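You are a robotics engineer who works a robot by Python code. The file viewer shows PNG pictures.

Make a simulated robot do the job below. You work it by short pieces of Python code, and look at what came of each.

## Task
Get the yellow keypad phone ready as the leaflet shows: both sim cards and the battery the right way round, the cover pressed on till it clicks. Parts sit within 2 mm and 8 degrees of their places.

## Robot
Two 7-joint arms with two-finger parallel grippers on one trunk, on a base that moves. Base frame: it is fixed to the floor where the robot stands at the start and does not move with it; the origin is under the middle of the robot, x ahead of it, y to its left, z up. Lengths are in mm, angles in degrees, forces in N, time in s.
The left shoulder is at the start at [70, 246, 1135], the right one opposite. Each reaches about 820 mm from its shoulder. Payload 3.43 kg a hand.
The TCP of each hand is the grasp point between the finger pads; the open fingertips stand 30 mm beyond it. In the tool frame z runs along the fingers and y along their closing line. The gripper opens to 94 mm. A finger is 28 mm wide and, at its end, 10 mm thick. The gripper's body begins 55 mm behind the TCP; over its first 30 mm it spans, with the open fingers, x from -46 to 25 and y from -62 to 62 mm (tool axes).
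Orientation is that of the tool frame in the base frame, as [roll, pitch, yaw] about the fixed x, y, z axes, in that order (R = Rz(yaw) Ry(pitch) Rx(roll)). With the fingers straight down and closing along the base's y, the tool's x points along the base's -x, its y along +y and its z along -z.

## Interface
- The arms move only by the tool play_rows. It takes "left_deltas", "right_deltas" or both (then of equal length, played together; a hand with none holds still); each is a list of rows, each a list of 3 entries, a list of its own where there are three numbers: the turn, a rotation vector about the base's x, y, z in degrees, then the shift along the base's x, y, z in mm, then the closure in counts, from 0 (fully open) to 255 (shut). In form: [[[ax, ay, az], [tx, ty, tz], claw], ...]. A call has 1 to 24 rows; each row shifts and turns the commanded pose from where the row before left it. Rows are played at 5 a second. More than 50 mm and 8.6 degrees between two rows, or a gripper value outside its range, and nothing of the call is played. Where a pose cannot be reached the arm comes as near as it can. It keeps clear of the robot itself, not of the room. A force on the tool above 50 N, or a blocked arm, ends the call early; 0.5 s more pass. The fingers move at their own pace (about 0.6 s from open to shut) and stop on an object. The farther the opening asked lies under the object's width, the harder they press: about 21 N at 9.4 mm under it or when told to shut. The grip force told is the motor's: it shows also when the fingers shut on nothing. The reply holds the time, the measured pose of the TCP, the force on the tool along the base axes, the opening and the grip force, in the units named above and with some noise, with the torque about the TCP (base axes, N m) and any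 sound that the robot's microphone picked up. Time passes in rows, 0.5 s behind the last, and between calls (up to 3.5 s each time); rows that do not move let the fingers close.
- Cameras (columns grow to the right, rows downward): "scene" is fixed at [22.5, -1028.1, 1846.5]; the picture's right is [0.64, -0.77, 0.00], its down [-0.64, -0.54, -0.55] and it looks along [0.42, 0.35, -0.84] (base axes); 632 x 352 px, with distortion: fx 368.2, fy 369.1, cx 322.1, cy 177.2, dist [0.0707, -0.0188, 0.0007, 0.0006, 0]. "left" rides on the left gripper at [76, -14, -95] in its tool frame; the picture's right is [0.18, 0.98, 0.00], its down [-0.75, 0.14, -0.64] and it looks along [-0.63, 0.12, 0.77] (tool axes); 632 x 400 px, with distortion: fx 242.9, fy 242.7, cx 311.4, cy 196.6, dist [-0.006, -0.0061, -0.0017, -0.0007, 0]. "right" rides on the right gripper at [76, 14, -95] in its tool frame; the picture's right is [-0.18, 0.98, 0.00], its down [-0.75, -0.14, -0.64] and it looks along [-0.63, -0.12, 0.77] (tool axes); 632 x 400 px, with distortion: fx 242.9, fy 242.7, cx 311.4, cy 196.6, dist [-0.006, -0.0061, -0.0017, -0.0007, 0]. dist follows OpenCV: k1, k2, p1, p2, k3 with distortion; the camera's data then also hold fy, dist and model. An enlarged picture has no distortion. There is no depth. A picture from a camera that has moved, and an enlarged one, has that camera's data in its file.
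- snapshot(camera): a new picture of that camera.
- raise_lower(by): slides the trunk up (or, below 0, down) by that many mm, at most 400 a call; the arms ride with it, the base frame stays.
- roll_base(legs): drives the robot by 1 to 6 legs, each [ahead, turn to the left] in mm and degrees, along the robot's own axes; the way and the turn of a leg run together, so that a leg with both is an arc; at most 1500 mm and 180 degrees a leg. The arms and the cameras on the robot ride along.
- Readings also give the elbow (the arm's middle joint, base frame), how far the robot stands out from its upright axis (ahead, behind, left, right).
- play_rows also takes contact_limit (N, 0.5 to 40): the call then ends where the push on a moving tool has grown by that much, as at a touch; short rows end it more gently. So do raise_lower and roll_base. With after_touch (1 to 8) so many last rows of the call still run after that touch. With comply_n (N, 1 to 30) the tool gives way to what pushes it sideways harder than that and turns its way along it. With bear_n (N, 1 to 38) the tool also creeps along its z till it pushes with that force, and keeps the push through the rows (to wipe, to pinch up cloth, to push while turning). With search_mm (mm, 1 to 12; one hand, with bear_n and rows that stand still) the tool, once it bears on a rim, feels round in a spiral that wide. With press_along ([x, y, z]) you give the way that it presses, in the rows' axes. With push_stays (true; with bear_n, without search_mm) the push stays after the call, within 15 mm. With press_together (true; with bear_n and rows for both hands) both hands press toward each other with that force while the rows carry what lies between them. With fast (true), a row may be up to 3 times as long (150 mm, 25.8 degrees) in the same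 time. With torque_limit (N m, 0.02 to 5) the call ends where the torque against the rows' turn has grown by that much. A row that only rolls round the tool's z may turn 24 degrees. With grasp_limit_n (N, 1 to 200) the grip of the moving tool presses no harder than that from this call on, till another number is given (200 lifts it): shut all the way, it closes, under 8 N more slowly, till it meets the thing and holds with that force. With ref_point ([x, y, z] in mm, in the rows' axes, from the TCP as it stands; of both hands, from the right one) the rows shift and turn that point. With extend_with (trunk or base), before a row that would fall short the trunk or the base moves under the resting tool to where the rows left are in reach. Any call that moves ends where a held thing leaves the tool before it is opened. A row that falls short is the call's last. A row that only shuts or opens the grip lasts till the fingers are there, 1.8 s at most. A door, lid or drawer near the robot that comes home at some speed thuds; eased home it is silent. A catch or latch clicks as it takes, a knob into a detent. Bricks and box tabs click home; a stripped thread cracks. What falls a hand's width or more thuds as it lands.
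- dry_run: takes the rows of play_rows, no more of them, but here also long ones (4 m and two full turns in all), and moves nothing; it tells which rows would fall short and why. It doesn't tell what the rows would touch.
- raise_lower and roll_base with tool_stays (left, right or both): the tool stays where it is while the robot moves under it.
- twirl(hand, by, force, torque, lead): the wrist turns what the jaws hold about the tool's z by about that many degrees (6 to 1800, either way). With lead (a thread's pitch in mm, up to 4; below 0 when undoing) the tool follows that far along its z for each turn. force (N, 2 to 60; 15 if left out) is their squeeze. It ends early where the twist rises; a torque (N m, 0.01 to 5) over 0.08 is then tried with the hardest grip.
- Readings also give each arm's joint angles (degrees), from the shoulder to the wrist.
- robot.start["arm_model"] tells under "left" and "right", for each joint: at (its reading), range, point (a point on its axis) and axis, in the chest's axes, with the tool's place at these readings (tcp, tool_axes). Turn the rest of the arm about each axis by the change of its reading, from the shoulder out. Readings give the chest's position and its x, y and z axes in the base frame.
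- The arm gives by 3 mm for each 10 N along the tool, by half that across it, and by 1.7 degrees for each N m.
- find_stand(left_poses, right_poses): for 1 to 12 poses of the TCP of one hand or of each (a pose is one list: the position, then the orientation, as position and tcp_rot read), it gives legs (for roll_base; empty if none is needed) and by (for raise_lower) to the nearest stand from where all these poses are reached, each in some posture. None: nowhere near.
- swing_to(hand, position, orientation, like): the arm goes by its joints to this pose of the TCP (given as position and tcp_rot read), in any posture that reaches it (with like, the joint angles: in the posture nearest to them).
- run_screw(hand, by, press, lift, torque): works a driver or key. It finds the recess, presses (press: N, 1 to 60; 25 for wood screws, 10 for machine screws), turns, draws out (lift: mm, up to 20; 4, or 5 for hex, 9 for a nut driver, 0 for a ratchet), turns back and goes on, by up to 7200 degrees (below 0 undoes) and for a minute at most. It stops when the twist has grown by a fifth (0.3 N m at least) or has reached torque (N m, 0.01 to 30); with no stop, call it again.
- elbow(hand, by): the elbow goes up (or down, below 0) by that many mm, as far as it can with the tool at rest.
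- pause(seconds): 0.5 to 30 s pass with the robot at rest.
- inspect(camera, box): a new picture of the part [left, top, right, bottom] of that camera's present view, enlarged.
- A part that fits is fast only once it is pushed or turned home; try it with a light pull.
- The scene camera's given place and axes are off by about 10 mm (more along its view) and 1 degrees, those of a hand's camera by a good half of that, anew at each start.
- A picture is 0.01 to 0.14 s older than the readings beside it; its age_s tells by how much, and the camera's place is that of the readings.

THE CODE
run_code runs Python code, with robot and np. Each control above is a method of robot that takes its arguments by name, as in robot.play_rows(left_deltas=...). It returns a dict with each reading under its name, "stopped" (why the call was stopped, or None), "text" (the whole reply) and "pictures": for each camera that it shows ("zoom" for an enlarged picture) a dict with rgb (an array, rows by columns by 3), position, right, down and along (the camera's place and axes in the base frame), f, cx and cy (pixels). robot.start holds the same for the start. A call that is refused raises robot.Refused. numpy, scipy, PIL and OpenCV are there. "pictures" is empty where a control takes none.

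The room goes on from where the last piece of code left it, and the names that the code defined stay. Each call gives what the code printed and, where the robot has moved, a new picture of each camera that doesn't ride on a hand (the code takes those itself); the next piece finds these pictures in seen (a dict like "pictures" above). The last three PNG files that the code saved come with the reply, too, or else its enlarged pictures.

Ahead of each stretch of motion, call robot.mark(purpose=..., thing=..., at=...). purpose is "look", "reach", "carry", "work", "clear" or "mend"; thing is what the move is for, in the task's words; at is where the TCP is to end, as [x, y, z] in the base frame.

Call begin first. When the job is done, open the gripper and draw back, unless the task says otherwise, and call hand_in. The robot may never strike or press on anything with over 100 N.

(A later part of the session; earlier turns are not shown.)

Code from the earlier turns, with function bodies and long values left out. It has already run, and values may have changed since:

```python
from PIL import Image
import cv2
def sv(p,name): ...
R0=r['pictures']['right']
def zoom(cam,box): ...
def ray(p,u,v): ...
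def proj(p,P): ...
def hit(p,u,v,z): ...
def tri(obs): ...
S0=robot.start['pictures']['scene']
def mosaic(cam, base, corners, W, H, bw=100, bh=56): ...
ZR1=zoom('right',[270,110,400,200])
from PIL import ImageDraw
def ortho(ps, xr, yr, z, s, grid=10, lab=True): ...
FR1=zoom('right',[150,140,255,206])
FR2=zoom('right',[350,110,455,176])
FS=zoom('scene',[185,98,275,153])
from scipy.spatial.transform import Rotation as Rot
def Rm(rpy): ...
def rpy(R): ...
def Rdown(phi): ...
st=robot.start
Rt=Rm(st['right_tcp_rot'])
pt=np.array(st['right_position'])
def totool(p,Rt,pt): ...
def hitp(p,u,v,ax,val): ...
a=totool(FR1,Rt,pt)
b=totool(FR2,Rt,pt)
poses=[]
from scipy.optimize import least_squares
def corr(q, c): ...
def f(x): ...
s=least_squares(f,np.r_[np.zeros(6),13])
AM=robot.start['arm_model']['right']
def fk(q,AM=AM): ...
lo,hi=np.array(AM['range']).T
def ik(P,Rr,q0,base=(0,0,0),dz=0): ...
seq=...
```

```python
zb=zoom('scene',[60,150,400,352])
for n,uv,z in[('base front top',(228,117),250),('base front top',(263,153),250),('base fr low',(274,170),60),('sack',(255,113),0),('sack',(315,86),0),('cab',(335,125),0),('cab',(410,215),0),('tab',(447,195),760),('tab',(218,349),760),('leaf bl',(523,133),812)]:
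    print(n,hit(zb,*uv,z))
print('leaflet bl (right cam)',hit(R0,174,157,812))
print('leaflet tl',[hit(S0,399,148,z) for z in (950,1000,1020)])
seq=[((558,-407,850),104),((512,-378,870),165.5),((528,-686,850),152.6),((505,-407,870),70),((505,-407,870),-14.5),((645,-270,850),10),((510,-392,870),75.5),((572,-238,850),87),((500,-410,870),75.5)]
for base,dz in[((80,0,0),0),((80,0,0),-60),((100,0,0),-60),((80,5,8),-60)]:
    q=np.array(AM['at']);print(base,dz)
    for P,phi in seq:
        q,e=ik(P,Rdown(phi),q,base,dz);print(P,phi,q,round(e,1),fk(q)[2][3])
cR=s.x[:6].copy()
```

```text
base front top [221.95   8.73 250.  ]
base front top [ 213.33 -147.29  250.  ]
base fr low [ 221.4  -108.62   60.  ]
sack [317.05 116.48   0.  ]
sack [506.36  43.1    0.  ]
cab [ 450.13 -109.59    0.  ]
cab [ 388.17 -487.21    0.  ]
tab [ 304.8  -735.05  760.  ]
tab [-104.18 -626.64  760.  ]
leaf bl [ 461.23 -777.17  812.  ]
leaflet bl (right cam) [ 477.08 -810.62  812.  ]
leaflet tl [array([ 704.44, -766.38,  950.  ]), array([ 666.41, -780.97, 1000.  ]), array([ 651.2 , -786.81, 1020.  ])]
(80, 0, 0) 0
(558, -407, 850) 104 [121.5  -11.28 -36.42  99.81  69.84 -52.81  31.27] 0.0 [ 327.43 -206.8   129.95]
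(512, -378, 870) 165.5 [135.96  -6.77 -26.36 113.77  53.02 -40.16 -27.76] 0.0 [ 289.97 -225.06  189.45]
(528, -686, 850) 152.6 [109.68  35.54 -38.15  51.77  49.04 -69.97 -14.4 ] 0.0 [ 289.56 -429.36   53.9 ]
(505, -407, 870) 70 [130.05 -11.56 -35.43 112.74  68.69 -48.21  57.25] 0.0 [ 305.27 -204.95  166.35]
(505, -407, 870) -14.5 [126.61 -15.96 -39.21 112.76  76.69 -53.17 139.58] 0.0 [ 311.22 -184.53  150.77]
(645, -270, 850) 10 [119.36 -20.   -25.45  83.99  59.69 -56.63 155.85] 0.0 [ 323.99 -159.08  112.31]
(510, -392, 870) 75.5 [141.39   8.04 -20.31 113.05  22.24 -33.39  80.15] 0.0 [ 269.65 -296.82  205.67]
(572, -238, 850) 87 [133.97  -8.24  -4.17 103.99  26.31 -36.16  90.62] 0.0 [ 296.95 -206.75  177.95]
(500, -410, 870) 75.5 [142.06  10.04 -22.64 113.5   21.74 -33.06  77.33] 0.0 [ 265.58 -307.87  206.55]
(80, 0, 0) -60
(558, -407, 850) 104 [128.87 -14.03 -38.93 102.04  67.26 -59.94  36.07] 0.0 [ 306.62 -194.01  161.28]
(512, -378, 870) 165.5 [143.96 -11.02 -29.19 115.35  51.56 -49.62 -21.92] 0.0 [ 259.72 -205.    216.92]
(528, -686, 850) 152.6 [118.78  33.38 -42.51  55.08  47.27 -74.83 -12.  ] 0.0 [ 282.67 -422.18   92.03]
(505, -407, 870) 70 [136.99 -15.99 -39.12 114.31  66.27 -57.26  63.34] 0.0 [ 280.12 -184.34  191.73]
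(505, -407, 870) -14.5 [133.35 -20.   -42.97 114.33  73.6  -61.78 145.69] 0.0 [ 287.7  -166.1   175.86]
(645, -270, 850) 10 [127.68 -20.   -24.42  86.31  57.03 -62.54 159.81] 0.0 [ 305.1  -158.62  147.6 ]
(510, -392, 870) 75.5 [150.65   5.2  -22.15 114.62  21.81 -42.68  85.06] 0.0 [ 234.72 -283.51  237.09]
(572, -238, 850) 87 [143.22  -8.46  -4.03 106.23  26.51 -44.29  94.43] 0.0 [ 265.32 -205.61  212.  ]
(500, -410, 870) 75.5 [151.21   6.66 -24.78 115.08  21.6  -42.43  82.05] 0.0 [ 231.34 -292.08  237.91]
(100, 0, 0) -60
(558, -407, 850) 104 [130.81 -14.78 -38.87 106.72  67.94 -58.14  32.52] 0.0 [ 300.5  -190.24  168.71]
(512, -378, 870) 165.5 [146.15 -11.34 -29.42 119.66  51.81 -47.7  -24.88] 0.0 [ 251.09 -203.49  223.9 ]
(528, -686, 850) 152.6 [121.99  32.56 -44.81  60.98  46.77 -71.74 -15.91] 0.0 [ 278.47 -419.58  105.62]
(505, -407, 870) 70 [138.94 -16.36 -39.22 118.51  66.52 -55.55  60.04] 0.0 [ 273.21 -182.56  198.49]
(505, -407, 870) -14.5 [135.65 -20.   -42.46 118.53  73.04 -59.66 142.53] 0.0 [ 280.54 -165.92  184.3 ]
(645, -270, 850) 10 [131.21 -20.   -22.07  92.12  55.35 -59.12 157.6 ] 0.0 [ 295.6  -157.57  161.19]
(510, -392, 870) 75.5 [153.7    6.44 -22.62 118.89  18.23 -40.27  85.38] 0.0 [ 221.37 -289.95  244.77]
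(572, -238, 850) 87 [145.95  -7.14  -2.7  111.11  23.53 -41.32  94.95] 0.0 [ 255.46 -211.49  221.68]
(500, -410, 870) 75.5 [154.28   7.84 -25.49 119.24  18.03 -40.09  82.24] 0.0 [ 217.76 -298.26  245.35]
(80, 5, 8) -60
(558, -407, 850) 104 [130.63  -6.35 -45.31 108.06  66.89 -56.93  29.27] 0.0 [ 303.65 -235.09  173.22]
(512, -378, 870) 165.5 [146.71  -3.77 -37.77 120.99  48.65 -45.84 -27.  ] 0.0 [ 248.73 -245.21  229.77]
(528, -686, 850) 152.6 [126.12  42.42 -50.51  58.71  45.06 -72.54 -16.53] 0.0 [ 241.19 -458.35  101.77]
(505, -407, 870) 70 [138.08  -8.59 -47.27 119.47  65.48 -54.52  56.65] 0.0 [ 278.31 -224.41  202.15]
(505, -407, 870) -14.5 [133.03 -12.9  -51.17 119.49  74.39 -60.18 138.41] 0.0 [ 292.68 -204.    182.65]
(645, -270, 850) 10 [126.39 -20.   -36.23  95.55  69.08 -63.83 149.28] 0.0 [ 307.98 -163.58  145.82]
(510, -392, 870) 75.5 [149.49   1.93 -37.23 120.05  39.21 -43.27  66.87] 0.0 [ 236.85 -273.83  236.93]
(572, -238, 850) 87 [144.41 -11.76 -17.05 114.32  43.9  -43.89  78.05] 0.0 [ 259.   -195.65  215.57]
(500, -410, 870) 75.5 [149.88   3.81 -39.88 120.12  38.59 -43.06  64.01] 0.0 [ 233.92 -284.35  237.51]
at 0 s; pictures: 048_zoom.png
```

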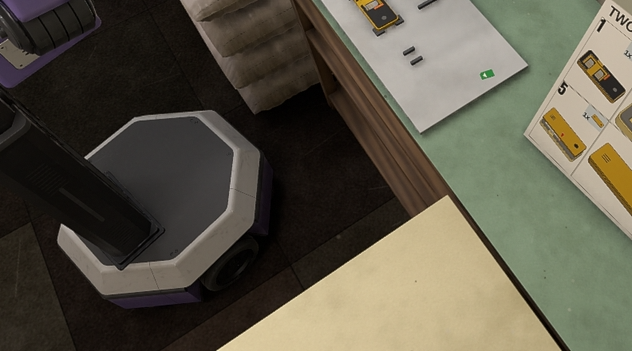

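```python
robot.mark(purpose='reach',thing='red sim card',at=[560,-400,850])
r=robot.roll_base(legs=[[55,0]]);print(r['text'])
r=robot.raise_lower(by=-60);print(r['text'])
last=r
```

```text
time_s: 1.7
left_position: [475.0, -7.2, 1126.1]
left_tcp_rot: [-179.9, 0.1, -180.0]
left_wrist_force: [-0.9, 0.5, -0.1]
left_torque: [-0.02, -0.04, 0.01]
left_width: 94.0
left_gripper_force: 0.1
left_joint angles: [159.8, -1.4, 42.5, 93.6, 11.0, -84.0, 69.6]
left_elbow: [243.2, 218.0, 1397.4]
right_position: [390.9, -480.2, 1178.8]
right_tcp_rot: [-179.9, 0.3, -180.0]
right_wrist_force: [-0.2, -0.2, -0.7]
right_torque: [-0.04, -0.01, -0.01]
right_width: 94.0
right_gripper_force: 0.2
right_joint angles: [169.6, -11.3, -51.8, 105.8, 42.9, -91.8, -27.4]
right_elbow: [193.0, -212.0, 1417.7]
trunk travel left (down, up): [-715.0, 125.0]
robot x, y, heading: [54.2, -3.2, -0.1]
stands out: [478.0, 272.0, 312.0, 541.0]
chest position: [51.7, -0.4, 1135.4]
chest axes: [[1.0, -0.0002, 0.0018], [0.0002, 1.0, 0.0], [-0.0018, 0.0, 1.0]]
time_s: 3.0
left_position: [477.5, -7.3, 1067.0]
left_tcp_rot: [-179.9, 0.0, -180.0]
left_wrist_force: [0.0, -0.7, -0.2]
left_torque: [-0.02, 0.01, -0.02]
left_width: 94.0
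left_gripper_force: 0.0
left_joint angles: [159.8, -1.4, 42.5, 93.5, 11.0, -84.1, 69.6]
left_elbow: [244.6, 220.4, 1339.8]
right_position: [393.0, -480.0, 1117.5]
right_tcp_rot: [-179.9, 0.1, -180.0]
right_wrist_force: [0.6, 0.4, 0.0]
right_torque: [0.01, 0.0, 0.04]
right_width: 94.0
right_gripper_force: 0.0
right_joint angles: [169.7, -11.3, -51.7, 105.8, 42.9, -91.9, -27.3]
right_elbow: [193.7, -214.4, 1356.5]
trunk travel left (down, up): [-655.0, 185.0]
robot x, y, heading: [54.3, -3.2, -0.1]
stands out: [480.0, 272.0, 312.0, 541.0]
chest position: [53.7, 0.2, 1074.9]
chest axes: [[1.0, -0.0001, -0.0001], [0.0001, 1.0, 0.0], [0.0001, 0.0, 1.0]]
at 3 s; pictures: scene
```

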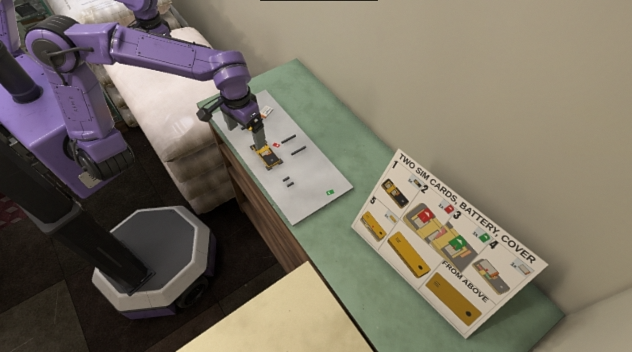

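```python
import time
CAMT={'right':dict(position=np.array([76,14,-95.]),right=np.array([-0.18,0.98,0]),down=np.array([-0.75,-0.14,-0.64]),along=np.array([-0.63,-0.12,0.77]))}
def pano(cam,box=(0,0,632,264)):
    base=robot.snapshot(camera=cam)['pictures'][cam]
    F=base['f']*6; h,w=base['rgb'].shape[:2]
    W=int((box[2]-box[0])*6);H=int((box[3]-box[1])*6)
    cx=(base['cx']-box[0])*6;cy=(base['cy']-box[1])*6
    out=np.zeros((H,W,3),np.float32);wt=np.zeros((H,W),np.float32)
    bw,bh=105,int(round(105*h/w))
    nx=int(np.ceil((box[2]-box[0]-bw)/(bw-6)))+1;ny=int(np.ceil((box[3]-box[1]-bh)/(bh-5)))+1
    for xx in np.linspace(box[0],max(box[0],box[2]-bw),max(nx,1)):
        for yy in np.linspace(box[1],max(box[1],box[3]-bh),max(ny,1)):
            z=zoom(cam,[int(xx),int(yy),int(xx)+bw,int(yy)+bh]);k=F/z['f']
            M=np.array([[k,0,cx-k*z['cx']],[0,k,cy-k*z['cy']]]);zh,zw=z['rgb'].shape[:2]
            m=np.minimum(np.minimum(np.arange(zw),np.arange(zw)[::-1])[None],np.minimum(np.arange(zh),np.arange(zh)[::-1])[:,None]).astype(np.float32)
            m=np.clip(m-1.5,0,15)
            ww=cv2.warpAffine(m,M,(W,H));out+=cv2.warpAffine(z['rgb'].astype(np.float32),M,(W,H),flags=cv2.INTER_CUBIC)*ww[...,None];wt+=ww
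    p={k:np.array(base[k]) for k in('position','right','down','along')}
    p.update(f=F,cx=cx,cy=cy,rgb=np.clip(out/np.maximum(wt,1e-6)[...,None],0,255).astype(np.uint8));return p
t=time.time();P1=pano('right',(150,60,600,250));print(time.time()-t)
sv(P1,'a.png')
r=robot.snapshot(camera='right');print(r.keys(),r['text'])
for st_,p_ in[(robot.start,R0),(last,P1)]:
    q=totool(p_,Rm(st_['right_tcp_rot']),np.array(st_['right_position']));print(q['position'],q['right']*100,q['down']*100,q['along']*100)
```

```text
18.09701180458069
dict_keys(['stopped', 'text', 'taken', 'pictures']) taken
[ 75.64  14.07 -95.09] [-18.63  98.25  -0.11] [-75.43 -14.37 -64.05] [-62.94 -11.86  76.79]
[ 75.93  14.13 -95.66] [-18.28  98.32  -0.04] [-75.44 -14.05 -64.11] [-63.05 -11.7   76.73]
at 3 s; pictures: none, as the robot has not moved
```

View /workdir/runs/start0/a.png

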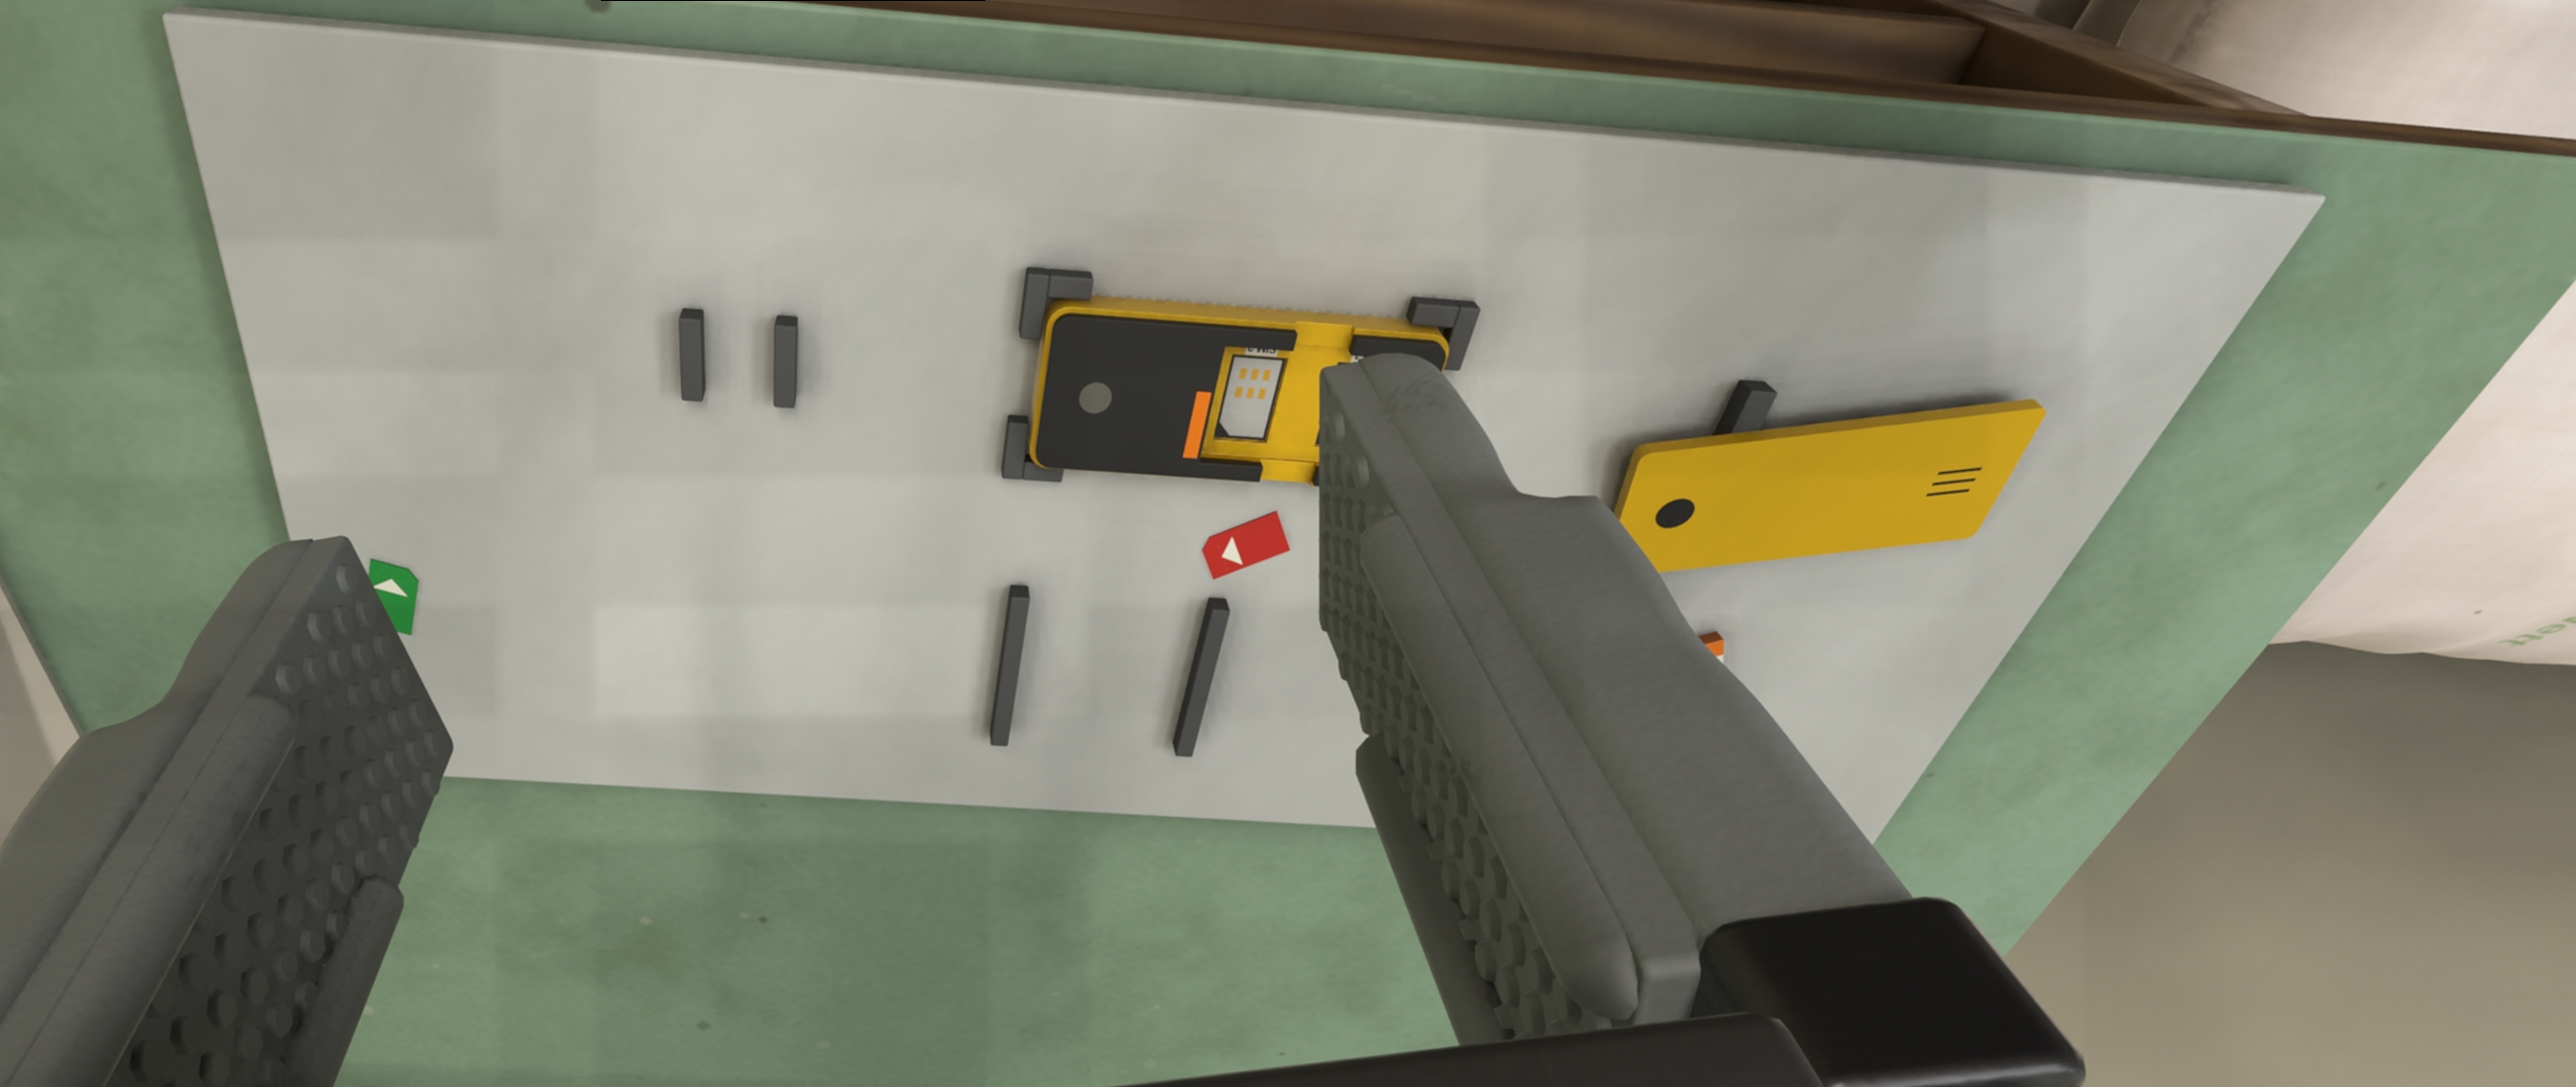

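```python
claw=0
def cur(r=None):
    r=r or last;return np.array(r['right_position'],float),Rm(r['right_tcp_rot'])
def c_of(w): return int(round(np.clip((94-w)/94*255,0,255)))
def phi_of(R): return np.degrees(np.arctan2(R[1,0],R[0,0]))
def show(r):
    p,R=cur(r);print('t',r['time_s'],'pos',p,'phi %.2f'%phi_of(R),'tilt',np.degrees(R[:2,2]),'F',r['right_wrist_force'],'T',r['right_torque'],'w',r['right_width'],'g',r['right_gripper_force'],'q',r['right_joint angles'],'stop',r['stopped'])
    known=('time_s','left_','right_position','right_tcp_rot','right_wrist_force:','right_torque','right_width','right_gripper_force','right_joint','right_elbow','trunk travel','robot x','stands out','chest')
    for l in r['text'].split('\n'):
        if not l.startswith(known): print('  >',l)
def mkrows(wps,R1=None,c1=None,v=35,w=7,n=None,rot_span=(0,1),c_span=(0,1),smooth=0):
    p0,R0_=cur();R1=R0_ if R1 is None else R1;c1=claw if c1 is None else c1
    pts=np.array([p0]+[np.array(x,float) for x in wps])
    for _ in range(smooth):
        new=[pts[0]]
        for i in range(len(pts)-1):
            a_,b_=pts[i],pts[i+1]
            if i>0:new.append(.75*a_+.25*b_)
            if i<len(pts)-2:new.append(.25*a_+.75*b_)
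        pts=np.array(new+[pts[-1]])
    sl=np.r_[0,np.cumsum(np.linalg.norm(np.diff(pts,axis=0),axis=1))]+np.arange(len(pts))*1e-9
    rv=Rot.from_matrix(R1@R0_.T).as_rotvec(degrees=True)
    if n is None: n=int(max(2,np.ceil(max(sl[-1]/v,np.linalg.norm(rv)/w/(rot_span[1]-rot_span[0]))*1.25)))
    def ease(t,a=0.2):
        t=np.clip(t,0,1);vm=1/(1-a)
        return np.where(t<a,vm*t*t/(2*a),np.where(t>1-a,1-vm*(1-t)**2/(2*a),vm*(t-a/2)))
    t=np.linspace(0,1,n+1);s=ease(t)
    P=np.stack([np.interp(s*sl[-1],sl,pts[:,k]) for k in range(3)],1)
    sr=ease((t-rot_span[0])/(rot_span[1]-rot_span[0]));sc=np.clip((t-c_span[0])/(c_span[1]-c_span[0]),0,1)
    return [[[float(x) for x in rv*(sr[i+1]-sr[i])],[float(x) for x in P[i+1]-P[i]],int(round(claw+(c1-claw)*sc[i+1]))] for i in range(n)]
def play(rows,**kw):
    global last,claw
    for i in range(0,len(rows),24):
        last=robot.play_rows(right_deltas=rows[i:i+24],**kw);claw=rows[i:i+24][-1][2]
        if last['stopped']:break
    show(last);return last
def go(wps,R1=None,c1=None,kw={},**k): return play(mkrows(wps,R1,c1,**k),**kw)
VIEWS={}
def keep(name,p): p['tool']=cur();p['w']=last['right_width'];VIEWS[name]=p;return p
keep('P1',P1)
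rows=mkrows([(505,-412,915)],Rdown(150),c_of(70))
print(robot.dry_run(right_deltas=rows)['text'])
play(rows);print(last['pictures'].keys())
sv(robot.snapshot(camera='right')['pictures']['right'],'a.png')
```

```text
every row is in reach
t 5.3 pos [ 507.5 -411.   915.1] phi 150.00 tilt [0.14 0.04] F [0.2, 0.3, 0.1] T [-0.01, 0.0, -0.03] w 70.1 g 0.2 q [142.6, -12.0, -36.8, 107.6, 55.3, -61.7, -4.8] stop None
  > right joints allow a turn about the tool's z of: [70.0, -250.0]
dict_keys([])
at 5 s; pictures: scene, a.png
```

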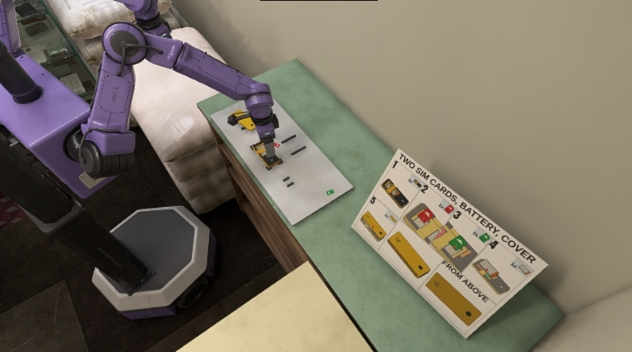

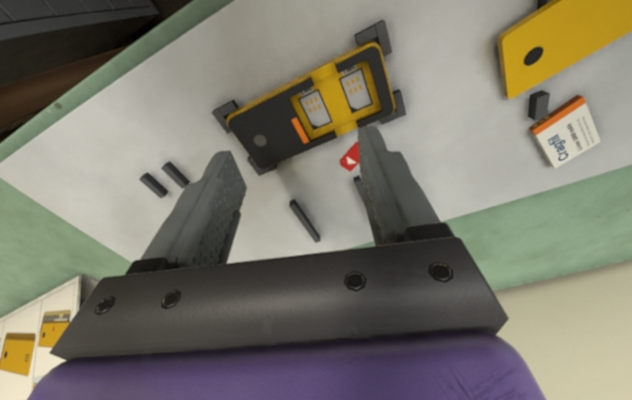

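```python
P2=keep('P2',pano('right',(120,0,632,256)))
sv(P2,'P2.png')
def crop(p,box,name,k=1,grid=100):
    I=Image.fromarray(p['rgb']).crop(box);I=I.resize((int(I.width*k),int(I.height*k)),Image.BICUBIC)
    d=ImageDraw.Draw(I,'RGBA')
    if grid:
        for u in range(-(-box[0]//grid)*grid,box[2],grid): x=(u-box[0]+.5)*k;d.line([(x,0),(x,8)],fill=(0,255,255,255));d.text((x+2,8),str(u),fill=(0,0,255,255))
        for v in range(-(-box[1]//grid)*grid,box[3],grid): y=(v-box[1]+.5)*k;d.line([(0,y),(8,y)],fill=(0,255,255,255));d.text((10,y-4),str(v),fill=(0,0,255,255))
    I.save(name)
crop(P2,(500,80,1800,1100),'a.png')
crop(P2,(950,230,1700,900),'b.png',2)
```

```text
at 5 s; pictures: a.png, b.png
```

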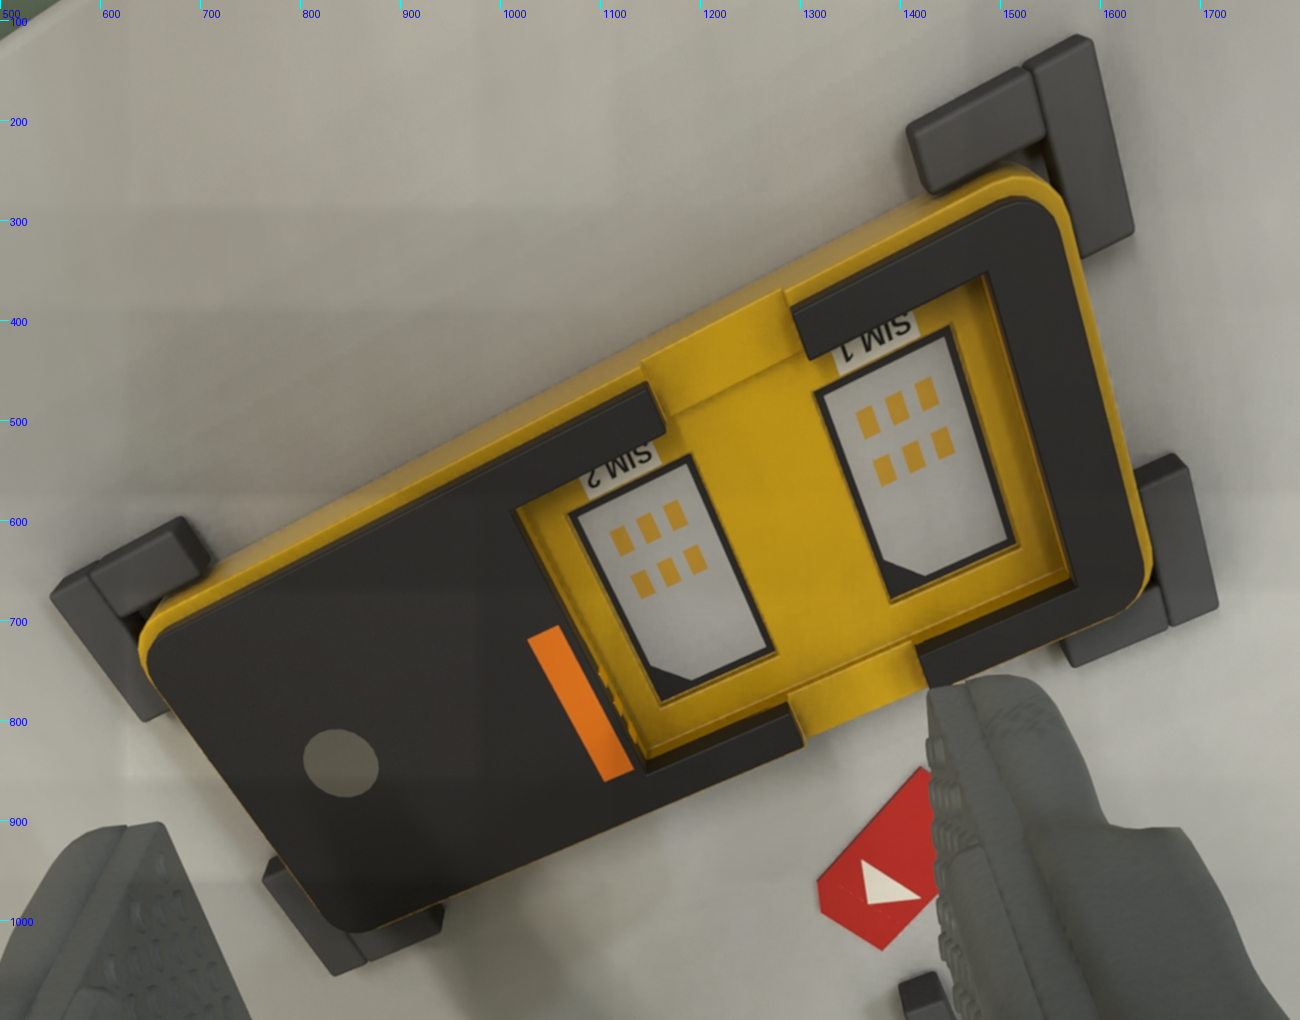

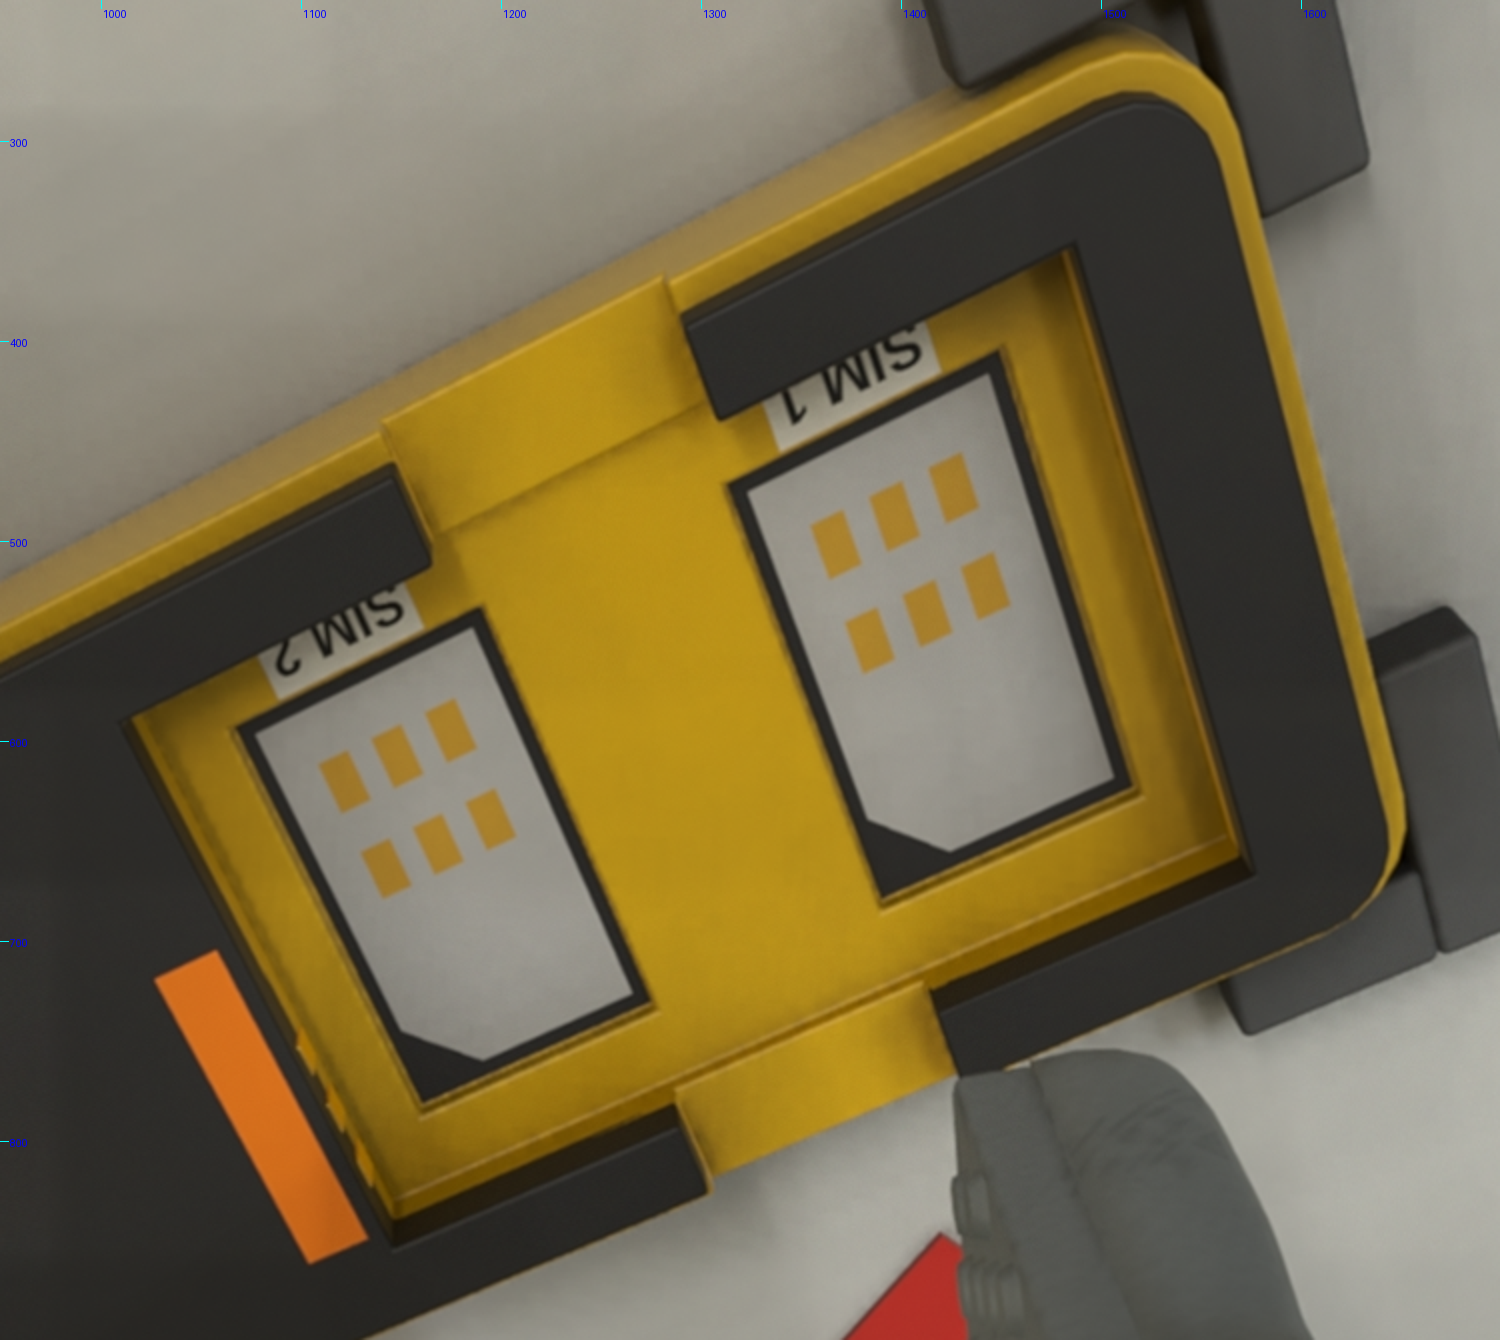

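```python
crop(P1,(1030,260,1430,660),'a.png',3.5,50)
crop(P2,(2200,0,3072,1050),'b.png',1.3)
crop(P2,(50,700,1750,1536),'c.png',0.9)
```

```text
at 5 s; pictures: a.png, b.png, c.png
```

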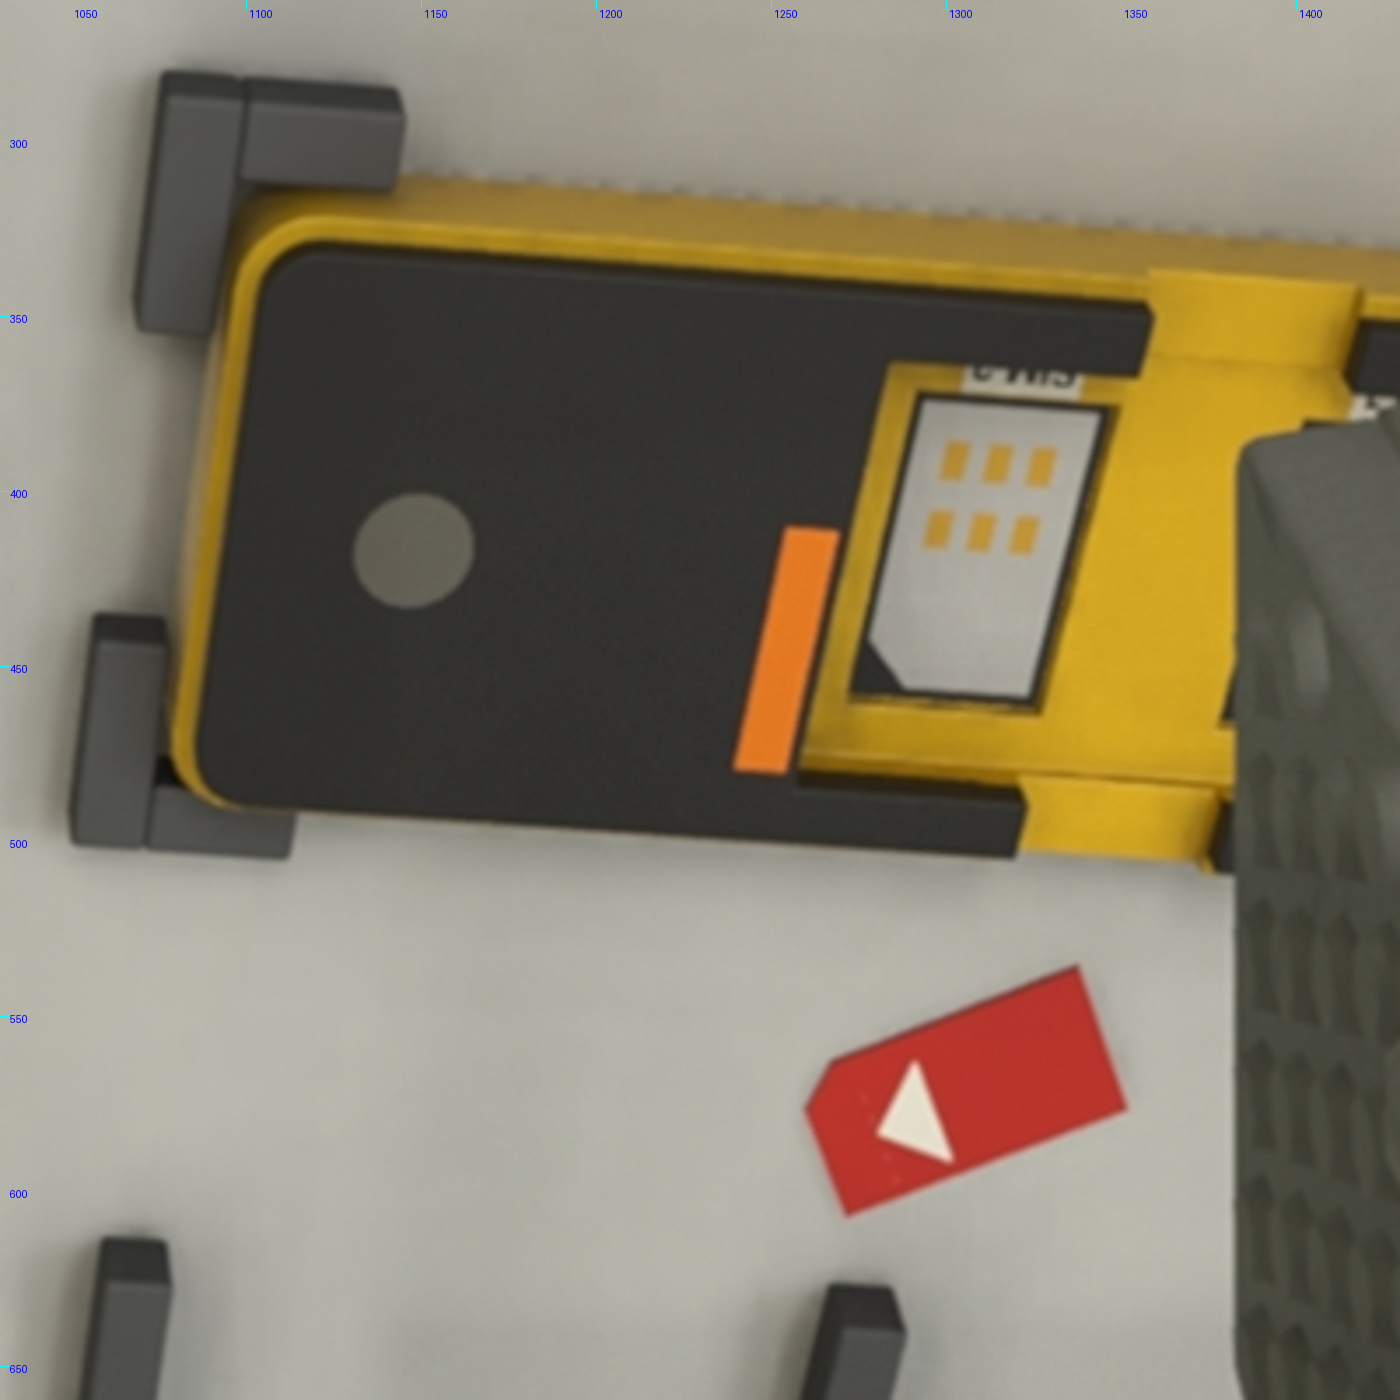

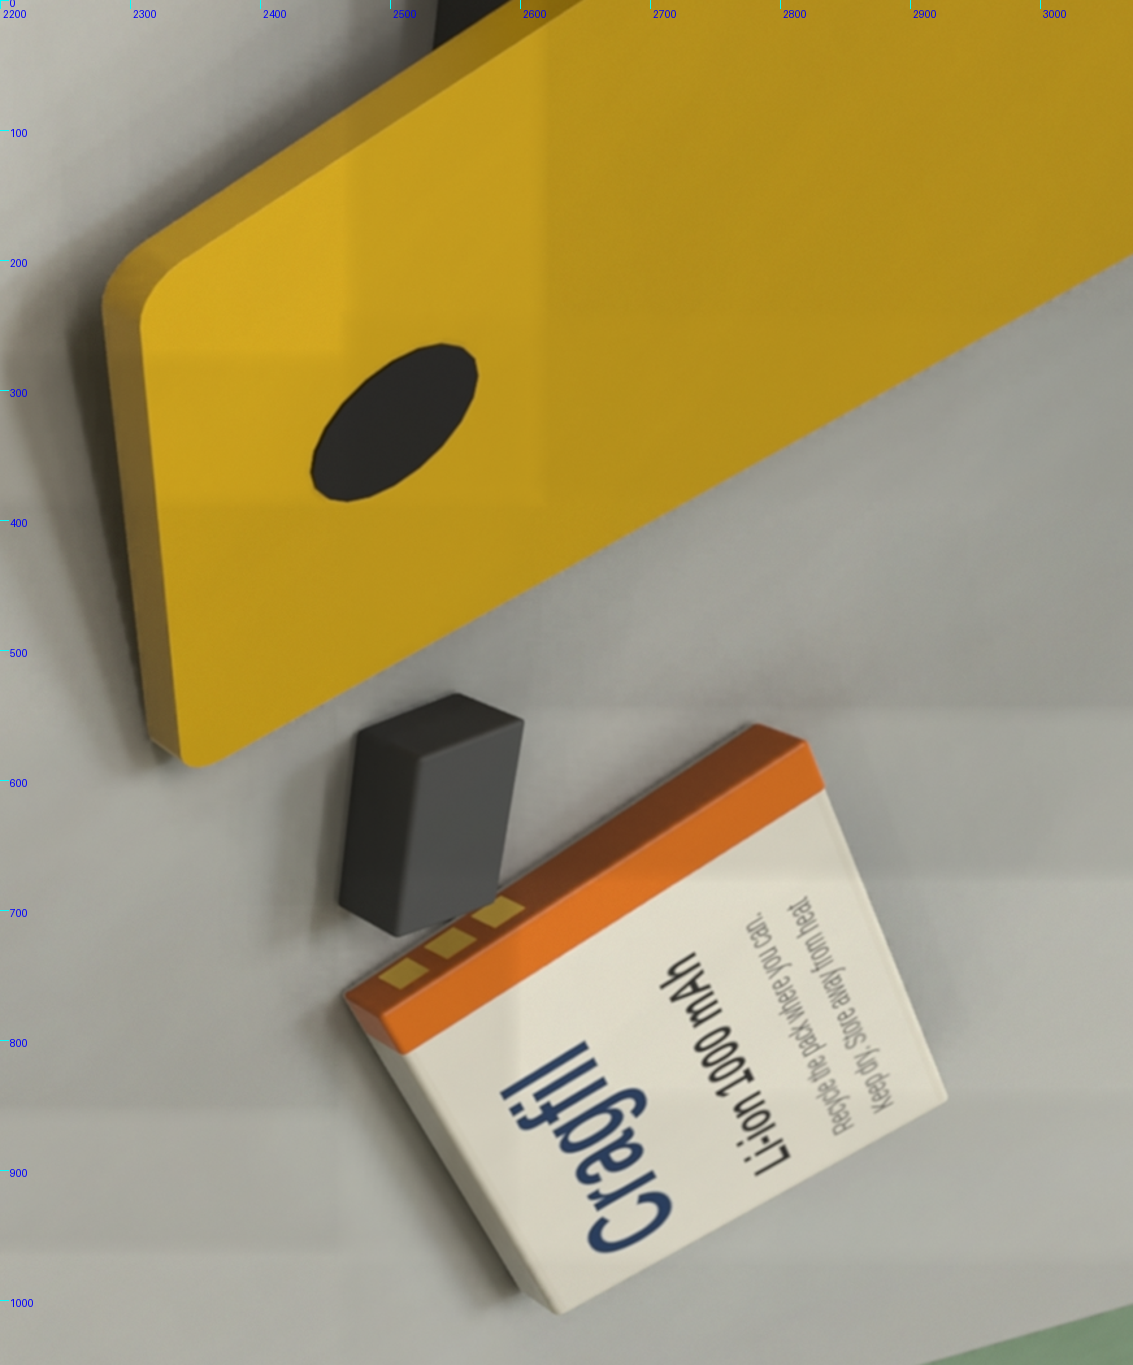

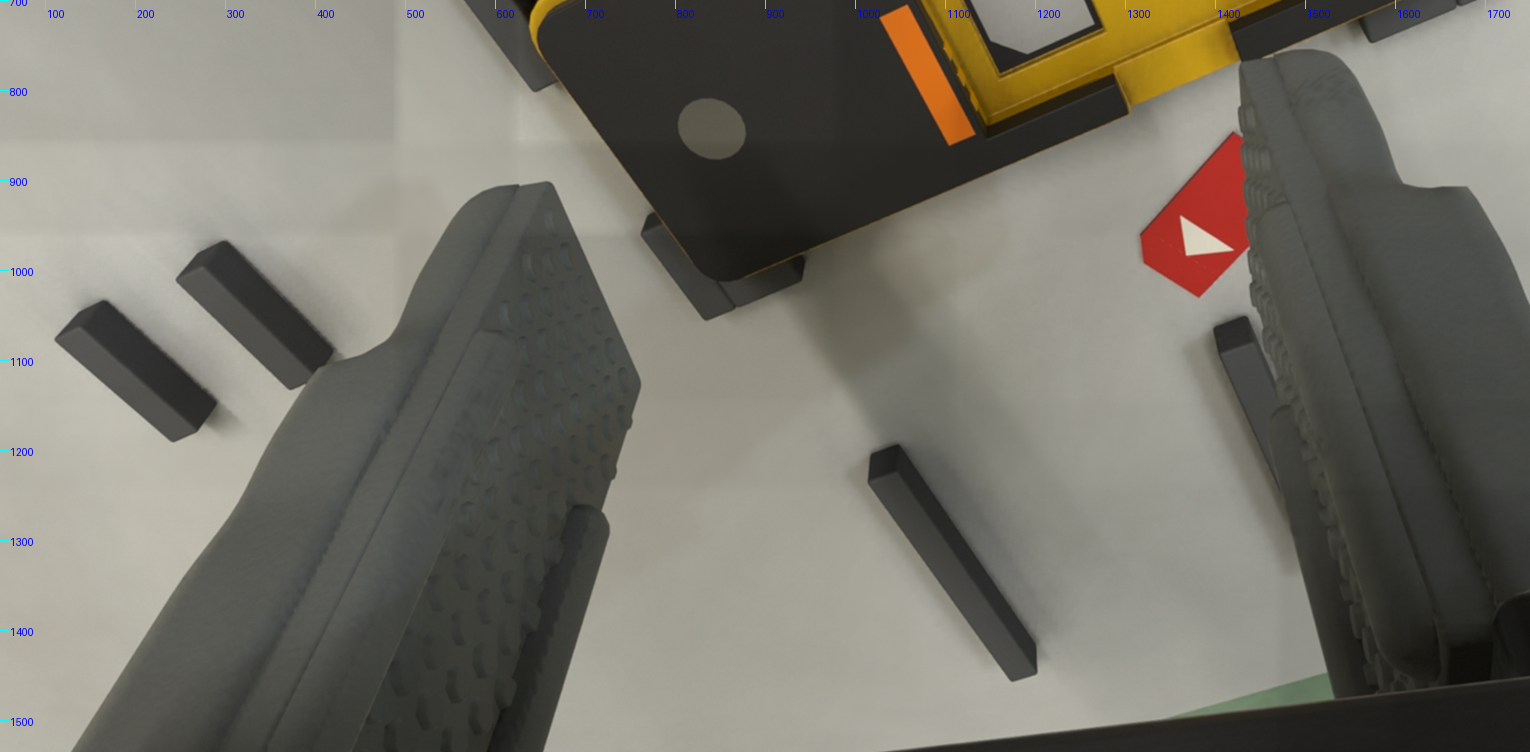

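```python
ya=np.radians(10.57);pa=np.radians(40)
CR=np.array([[-np.sin(ya),np.cos(ya),0],[-np.cos(pa)*np.cos(ya),-np.cos(pa)*np.sin(ya),-np.sin(pa)],[-np.sin(pa)*np.cos(ya),-np.sin(pa)*np.sin(ya),np.cos(pa)]]).T
CP=np.array([75.8,14.1,-95.2])
def toolpose(p):
    M=np.stack([p['right'],p['down'],p['along']],1);R=Rot.from_matrix(M@CR.T).as_matrix()
    return np.array(p['position'])-R@CP,R
def fix(p,c=None,e=None):
    c=cR if c is None else c
    t,R=toolpose(p)
    if e is not None: t=t+e[:3];R=Rot.from_rotvec(e[3:],degrees=True).as_matrix()@R
    M=R@Rot.from_rotvec(c[3:6],degrees=True).as_matrix()@CR
    q=dict(p);q.update(position=t+R@(CP+c[:3]),right=M[:,0],down=M[:,1],along=M[:,2]);return q
def intool(p,c=None):
    c=cR if c is None else c
    M=Rot.from_rotvec(c[3:6],degrees=True).as_matrix()@CR
    q=dict(p);q.update(position=CP+c[:3],right=M[:,0],down=M[:,1],along=M[:,2]);return q
for n in('P1','P2'):
    t,R=toolpose(VIEWS[n]);print(t,rpy(R),VIEWS[n]['tool'][0],rpy(VIEWS[n]['tool'][1]))
VIEWS['ZR1']=ZR1
def cp(box,k): return lambda x,y:(box[0]+x/k-.5,box[1]+y/k-.5)
OBS={}
def ob(view,fn,**kw):
    for n,xy in kw.items(): OBS.setdefault(n,{})[view]=fn(*xy)
ob('P1',cp((1030,260),3.5),lens=(414,550.5),o1=(786,526),o2=(840,530),o3=(787,774),o4=(733,770),
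   g2a=(923,399),g2b=(1102,411),g2c=(1029,698),g2d=(903,688),g2e=(867,638),bayA=(890,361),bayD=(795,787),
   r1=(1078,966),r2=(1128,1109),r3=(846,1217),r4=(805,1109),r5=(831,1063),rt1=(916,1059),rt2=(876,1133),rt3=(954,1163),
   rlA1=(842,1328),rlA2=(907,1331),rlB1=(107,1281),rlB2=(173,1285),rlA1b=(828,1283),rlB1b=(102,1236),rlB2b=(167,1240),
   n1=(1139,378),n2=(1016,859),n3=(1148,269),n4=(1361,284),n5=(1018,776),n6=(1216,788),pk2c=(1042,714),pk2d=(845,702))
ob('P2',cp((950,230),2),o1=(154,979),o2=(217,950),o3=(368,1238),o4=(309,1264),g2a=(254,734),g2b=(473,627),g2c=(634,994),g2d=(483,1061),g2e=(401,1031),
   g1a=(746,492),g1b=(989,372),g1c=(1115,778),g1d=(949,852),g1e=(866,820),bayA=(120,720),bayB=(1076,241),bayC=(1256,876),bayD=(392,1249),
   n1=(433,566),n2=(712,1192),n3=(382,422),n4=(663,275),n5=(676,1091),n6=(921,982),pk2c=(660,1011),pk2d=(421,1116))
ob('P2',cp((50,700),0.9),lens=(712,128.5),r1=(1234,131.5),r5=(1141,234),r4=(1144,263),r3=(1199,297.5),rt1=(1180,215.5),rt2=(1186,256),rt3=(1234,250),
   rlA1=(1219,354),rlA1b=(1214,327),rlB1=(868,483),rlB2=(898,471),rlB1b=(871,453),rlB2b=(899,443),rlB3=(1038,672),rlB4=(1012,682),
   s1=(54,340),s2=(173,442),s3=(176,279),s4=(291,390))
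ob('P2',cp((2200,0),1.3),clens=(394,425),bt1=(807,741))
k_=2576/2700
ob('P1',cp((0,0),k_),clens=(1675,513.5),s1=(679,319),s2=(682,401),s3=(775,325.5),s4=(773.5,407),rlB3=(1007,747),rlB4=(990.5,746))
ob('ZR1',lambda x,y:(x-.5,y-.5),lens=(342.7,140.3),r1=(460.5,209.5),r2=(469,233),r3=(419.5,252.5),o1=(407.5,136),o3=(408.5,178),s1=(79,91),s4=(137.5,145),rlB4=(274,360))
# fingertip observations: (picture,uv,sx,sy,width)
FOBS=[(FR1,(366,81),1,-1,94),(FR1,(478,300),-1,-1,94),(FR2,(183,86),1,1,94),(FR2,(183,357),-1,1,94)]
g_=cp((50,700),0.9)
FOBS+=[(P2,g_(551,181),1,-1,70.05),(P2,g_(642,383),-1,-1,70.05),(P2,g_(1239,61),1,1,70.05)]
def BA(verbose=True,sig_t=0.3,sig_r=0.06,fw=2.5):
    global cR,PTS,VE,FG
    names=[n for n in OBS if len(OBS[n])>1];vs=sorted({v for n in names for v in OBS[n]})
    X0=[tri([(fix(VIEWS[v]),*uv) for v,uv in OBS[n].items()])[0] for n in names]
    def un(x): return x[:6],x[6:9],x[9:9+6*len(vs)].reshape(-1,6),x[9+6*len(vs):].reshape(-1,3)
    idx={v:[i for i,n in enumerate(names) if v in OBS[n]] for v in vs};uvs={v:np.array([OBS[names[i]][v] for i in idx[v]]) for v in vs}
    def res(x,det=False):
        c,fg,E,X=un(x);r=[]
        for j,v in enumerate(vs):
            d=proj(fix(VIEWS[v],c,E[j]),X[idx[v]])-uvs[v];r.append(d.ravel()/0.8)
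            if det: print(v,'rms %.2f'%np.sqrt((d**2).mean()),'e',E[j],[(names[i],np.round(dd,1)) for i,dd in zip(idx[v],d) if np.abs(dd).max()>1.5])
        for p,uv,sx,sy,w in FOBS:
            d=proj(intool(p,c),(sx*fg[0],sy*(w/2+fg[1]),fg[2]))-uv;r.append(d/fw)
            if det: print('  f',sx,sy,w,d,end=';')
        r+=[c[:3]/6,c[3:]/0.6,[(fg[0]-14)/.5,fg[1]/1,(fg[2]-30)/0.3],(E[:,:3]/sig_t).ravel(),(E[:,3:]/sig_r).ravel()]
        return np.concatenate(r)
    s=least_squares(res,np.r_[cR,14,0,30,np.zeros(6*len(vs)),np.ravel(X0)],loss='soft_l1',f_scale=2)
    cR,FG,E,X=un(s.x);PTS=dict(zip(names,X));VE=dict(zip(vs,E))
    sd=np.sqrt(np.diag(np.linalg.inv(s.jac.T@s.jac)))
    res(s.x,True);print('\ncR',cR,'sd',sd[:6],'FG',FG)
    if verbose:
        for n in names: print(n,PTS[n],end='; ')
BA()
```

```text
[ 392.69 -479.85 1117.8 ] [-179.94   -0.01 -179.96] [ 393.  -480.  1117.5] [-179.9    0.1 -180. ]
[ 506.94 -411.92  914.54] [179.98   0.03 150.09] [ 507.5 -411.   915.1] [179.9   0.1 150. ]
P1 rms 0.36 e [-0.11 -0.13 -0.23  0.12  0.03 -0.02] [('clens', array([-1.6,  0.3]))]
P2 rms 0.15 e [ 0.26  0.    0.19 -0.33  0.01 -0.01] []
ZR1 rms 0.34 e [-0.13  0.13  0.03  0.02  0.01  0.04] []
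  f 1 -1 94 [-1.47 -3.3 ];  f -1 -1 94 [0.95 1.93];  f 1 1 94 [0.09 2.54];  f -1 1 94 [-1.54 -7.58];  f 1 -1 70.05 [-0.36 -2.2 ];  f -1 -1 70.05 [0.68 2.58];  f 1 1 70.05 [0.98 3.24];
cR [-1.96  6.81  2.79 -0.19 -0.37 -0.44] sd [1.   0.28 1.48 0.11 0.11 0.14] FG [14.02  0.97 30.  ]
lens [ 494.28 -439.89  844.09]; o1 [ 497.58 -411.81  843.76]; o2 [ 498.6  -407.8   843.89]; o3 [ 517.9  -412.8   844.49]; o4 [ 517.11 -416.94  843.91]; g2a [ 492.66 -399.98  836.3 ]; g2b [ 496.11 -386.61  836.49]; g2c [ 518.96 -392.58  836.61]; g2d [ 516.5  -402.37  836.32]; g2e [ 511.77 -405.01  836.26]; bayA [ 485.79 -403.34  843.27]; bayD [ 519.52 -412.27  844.1 ]; r1 [ 547.42 -388.02  831.01]; r2 [ 565.13 -383.19  826.22]; r3 [ 568.14 -408.4   831.9 ]; r4 [ 557.03 -411.34  831.85]; r5 [ 552.95 -408.84  831.01]; rt1 [ 553.3  -401.92  832.33]; rt2 [ 560.18 -405.49  831.98]; rt3 [ 564.02 -399.05  832.2 ]; rlA1 [ 574.88 -410.11  838.72]; rlB1 [ 558.47 -472.    839.64]; rlB2 [ 560.13 -466.49  839.06]; rlA1b [ 575.24 -410.09  831.01]; rlB1b [ 558.56 -472.06  831.75]; rlB2b [ 559.94 -466.56  831.88]; n1 [ 490.68 -385.1   843.2 ]; n2 [ 529.51 -395.1   843.25]; n3 [ 484.45 -383.41  838.42]; n4 [ 488.39 -367.82  838.73]; n5 [ 524.84 -393.94  838.45]; n6 [ 528.4  -378.49  839.09]; pk2c [ 520.43 -391.81  837.5 ]; pk2d [ 516.28 -407.19  837.75]; rlB3 [ 618.05 -481.83  839.11]; rlB4 [ 616.36 -487.26  839.75]; s1 [ 453.28 -548.85  840.07]; s2 [ 476.17 -554.83  840.08]; s3 [ 459.87 -523.77  839.47]; s4 [ 482.92 -529.95  839.55]; clens [ 453.57 -356.45 1006.83];
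at 5 s; pictures: none, as the robot has not moved
```

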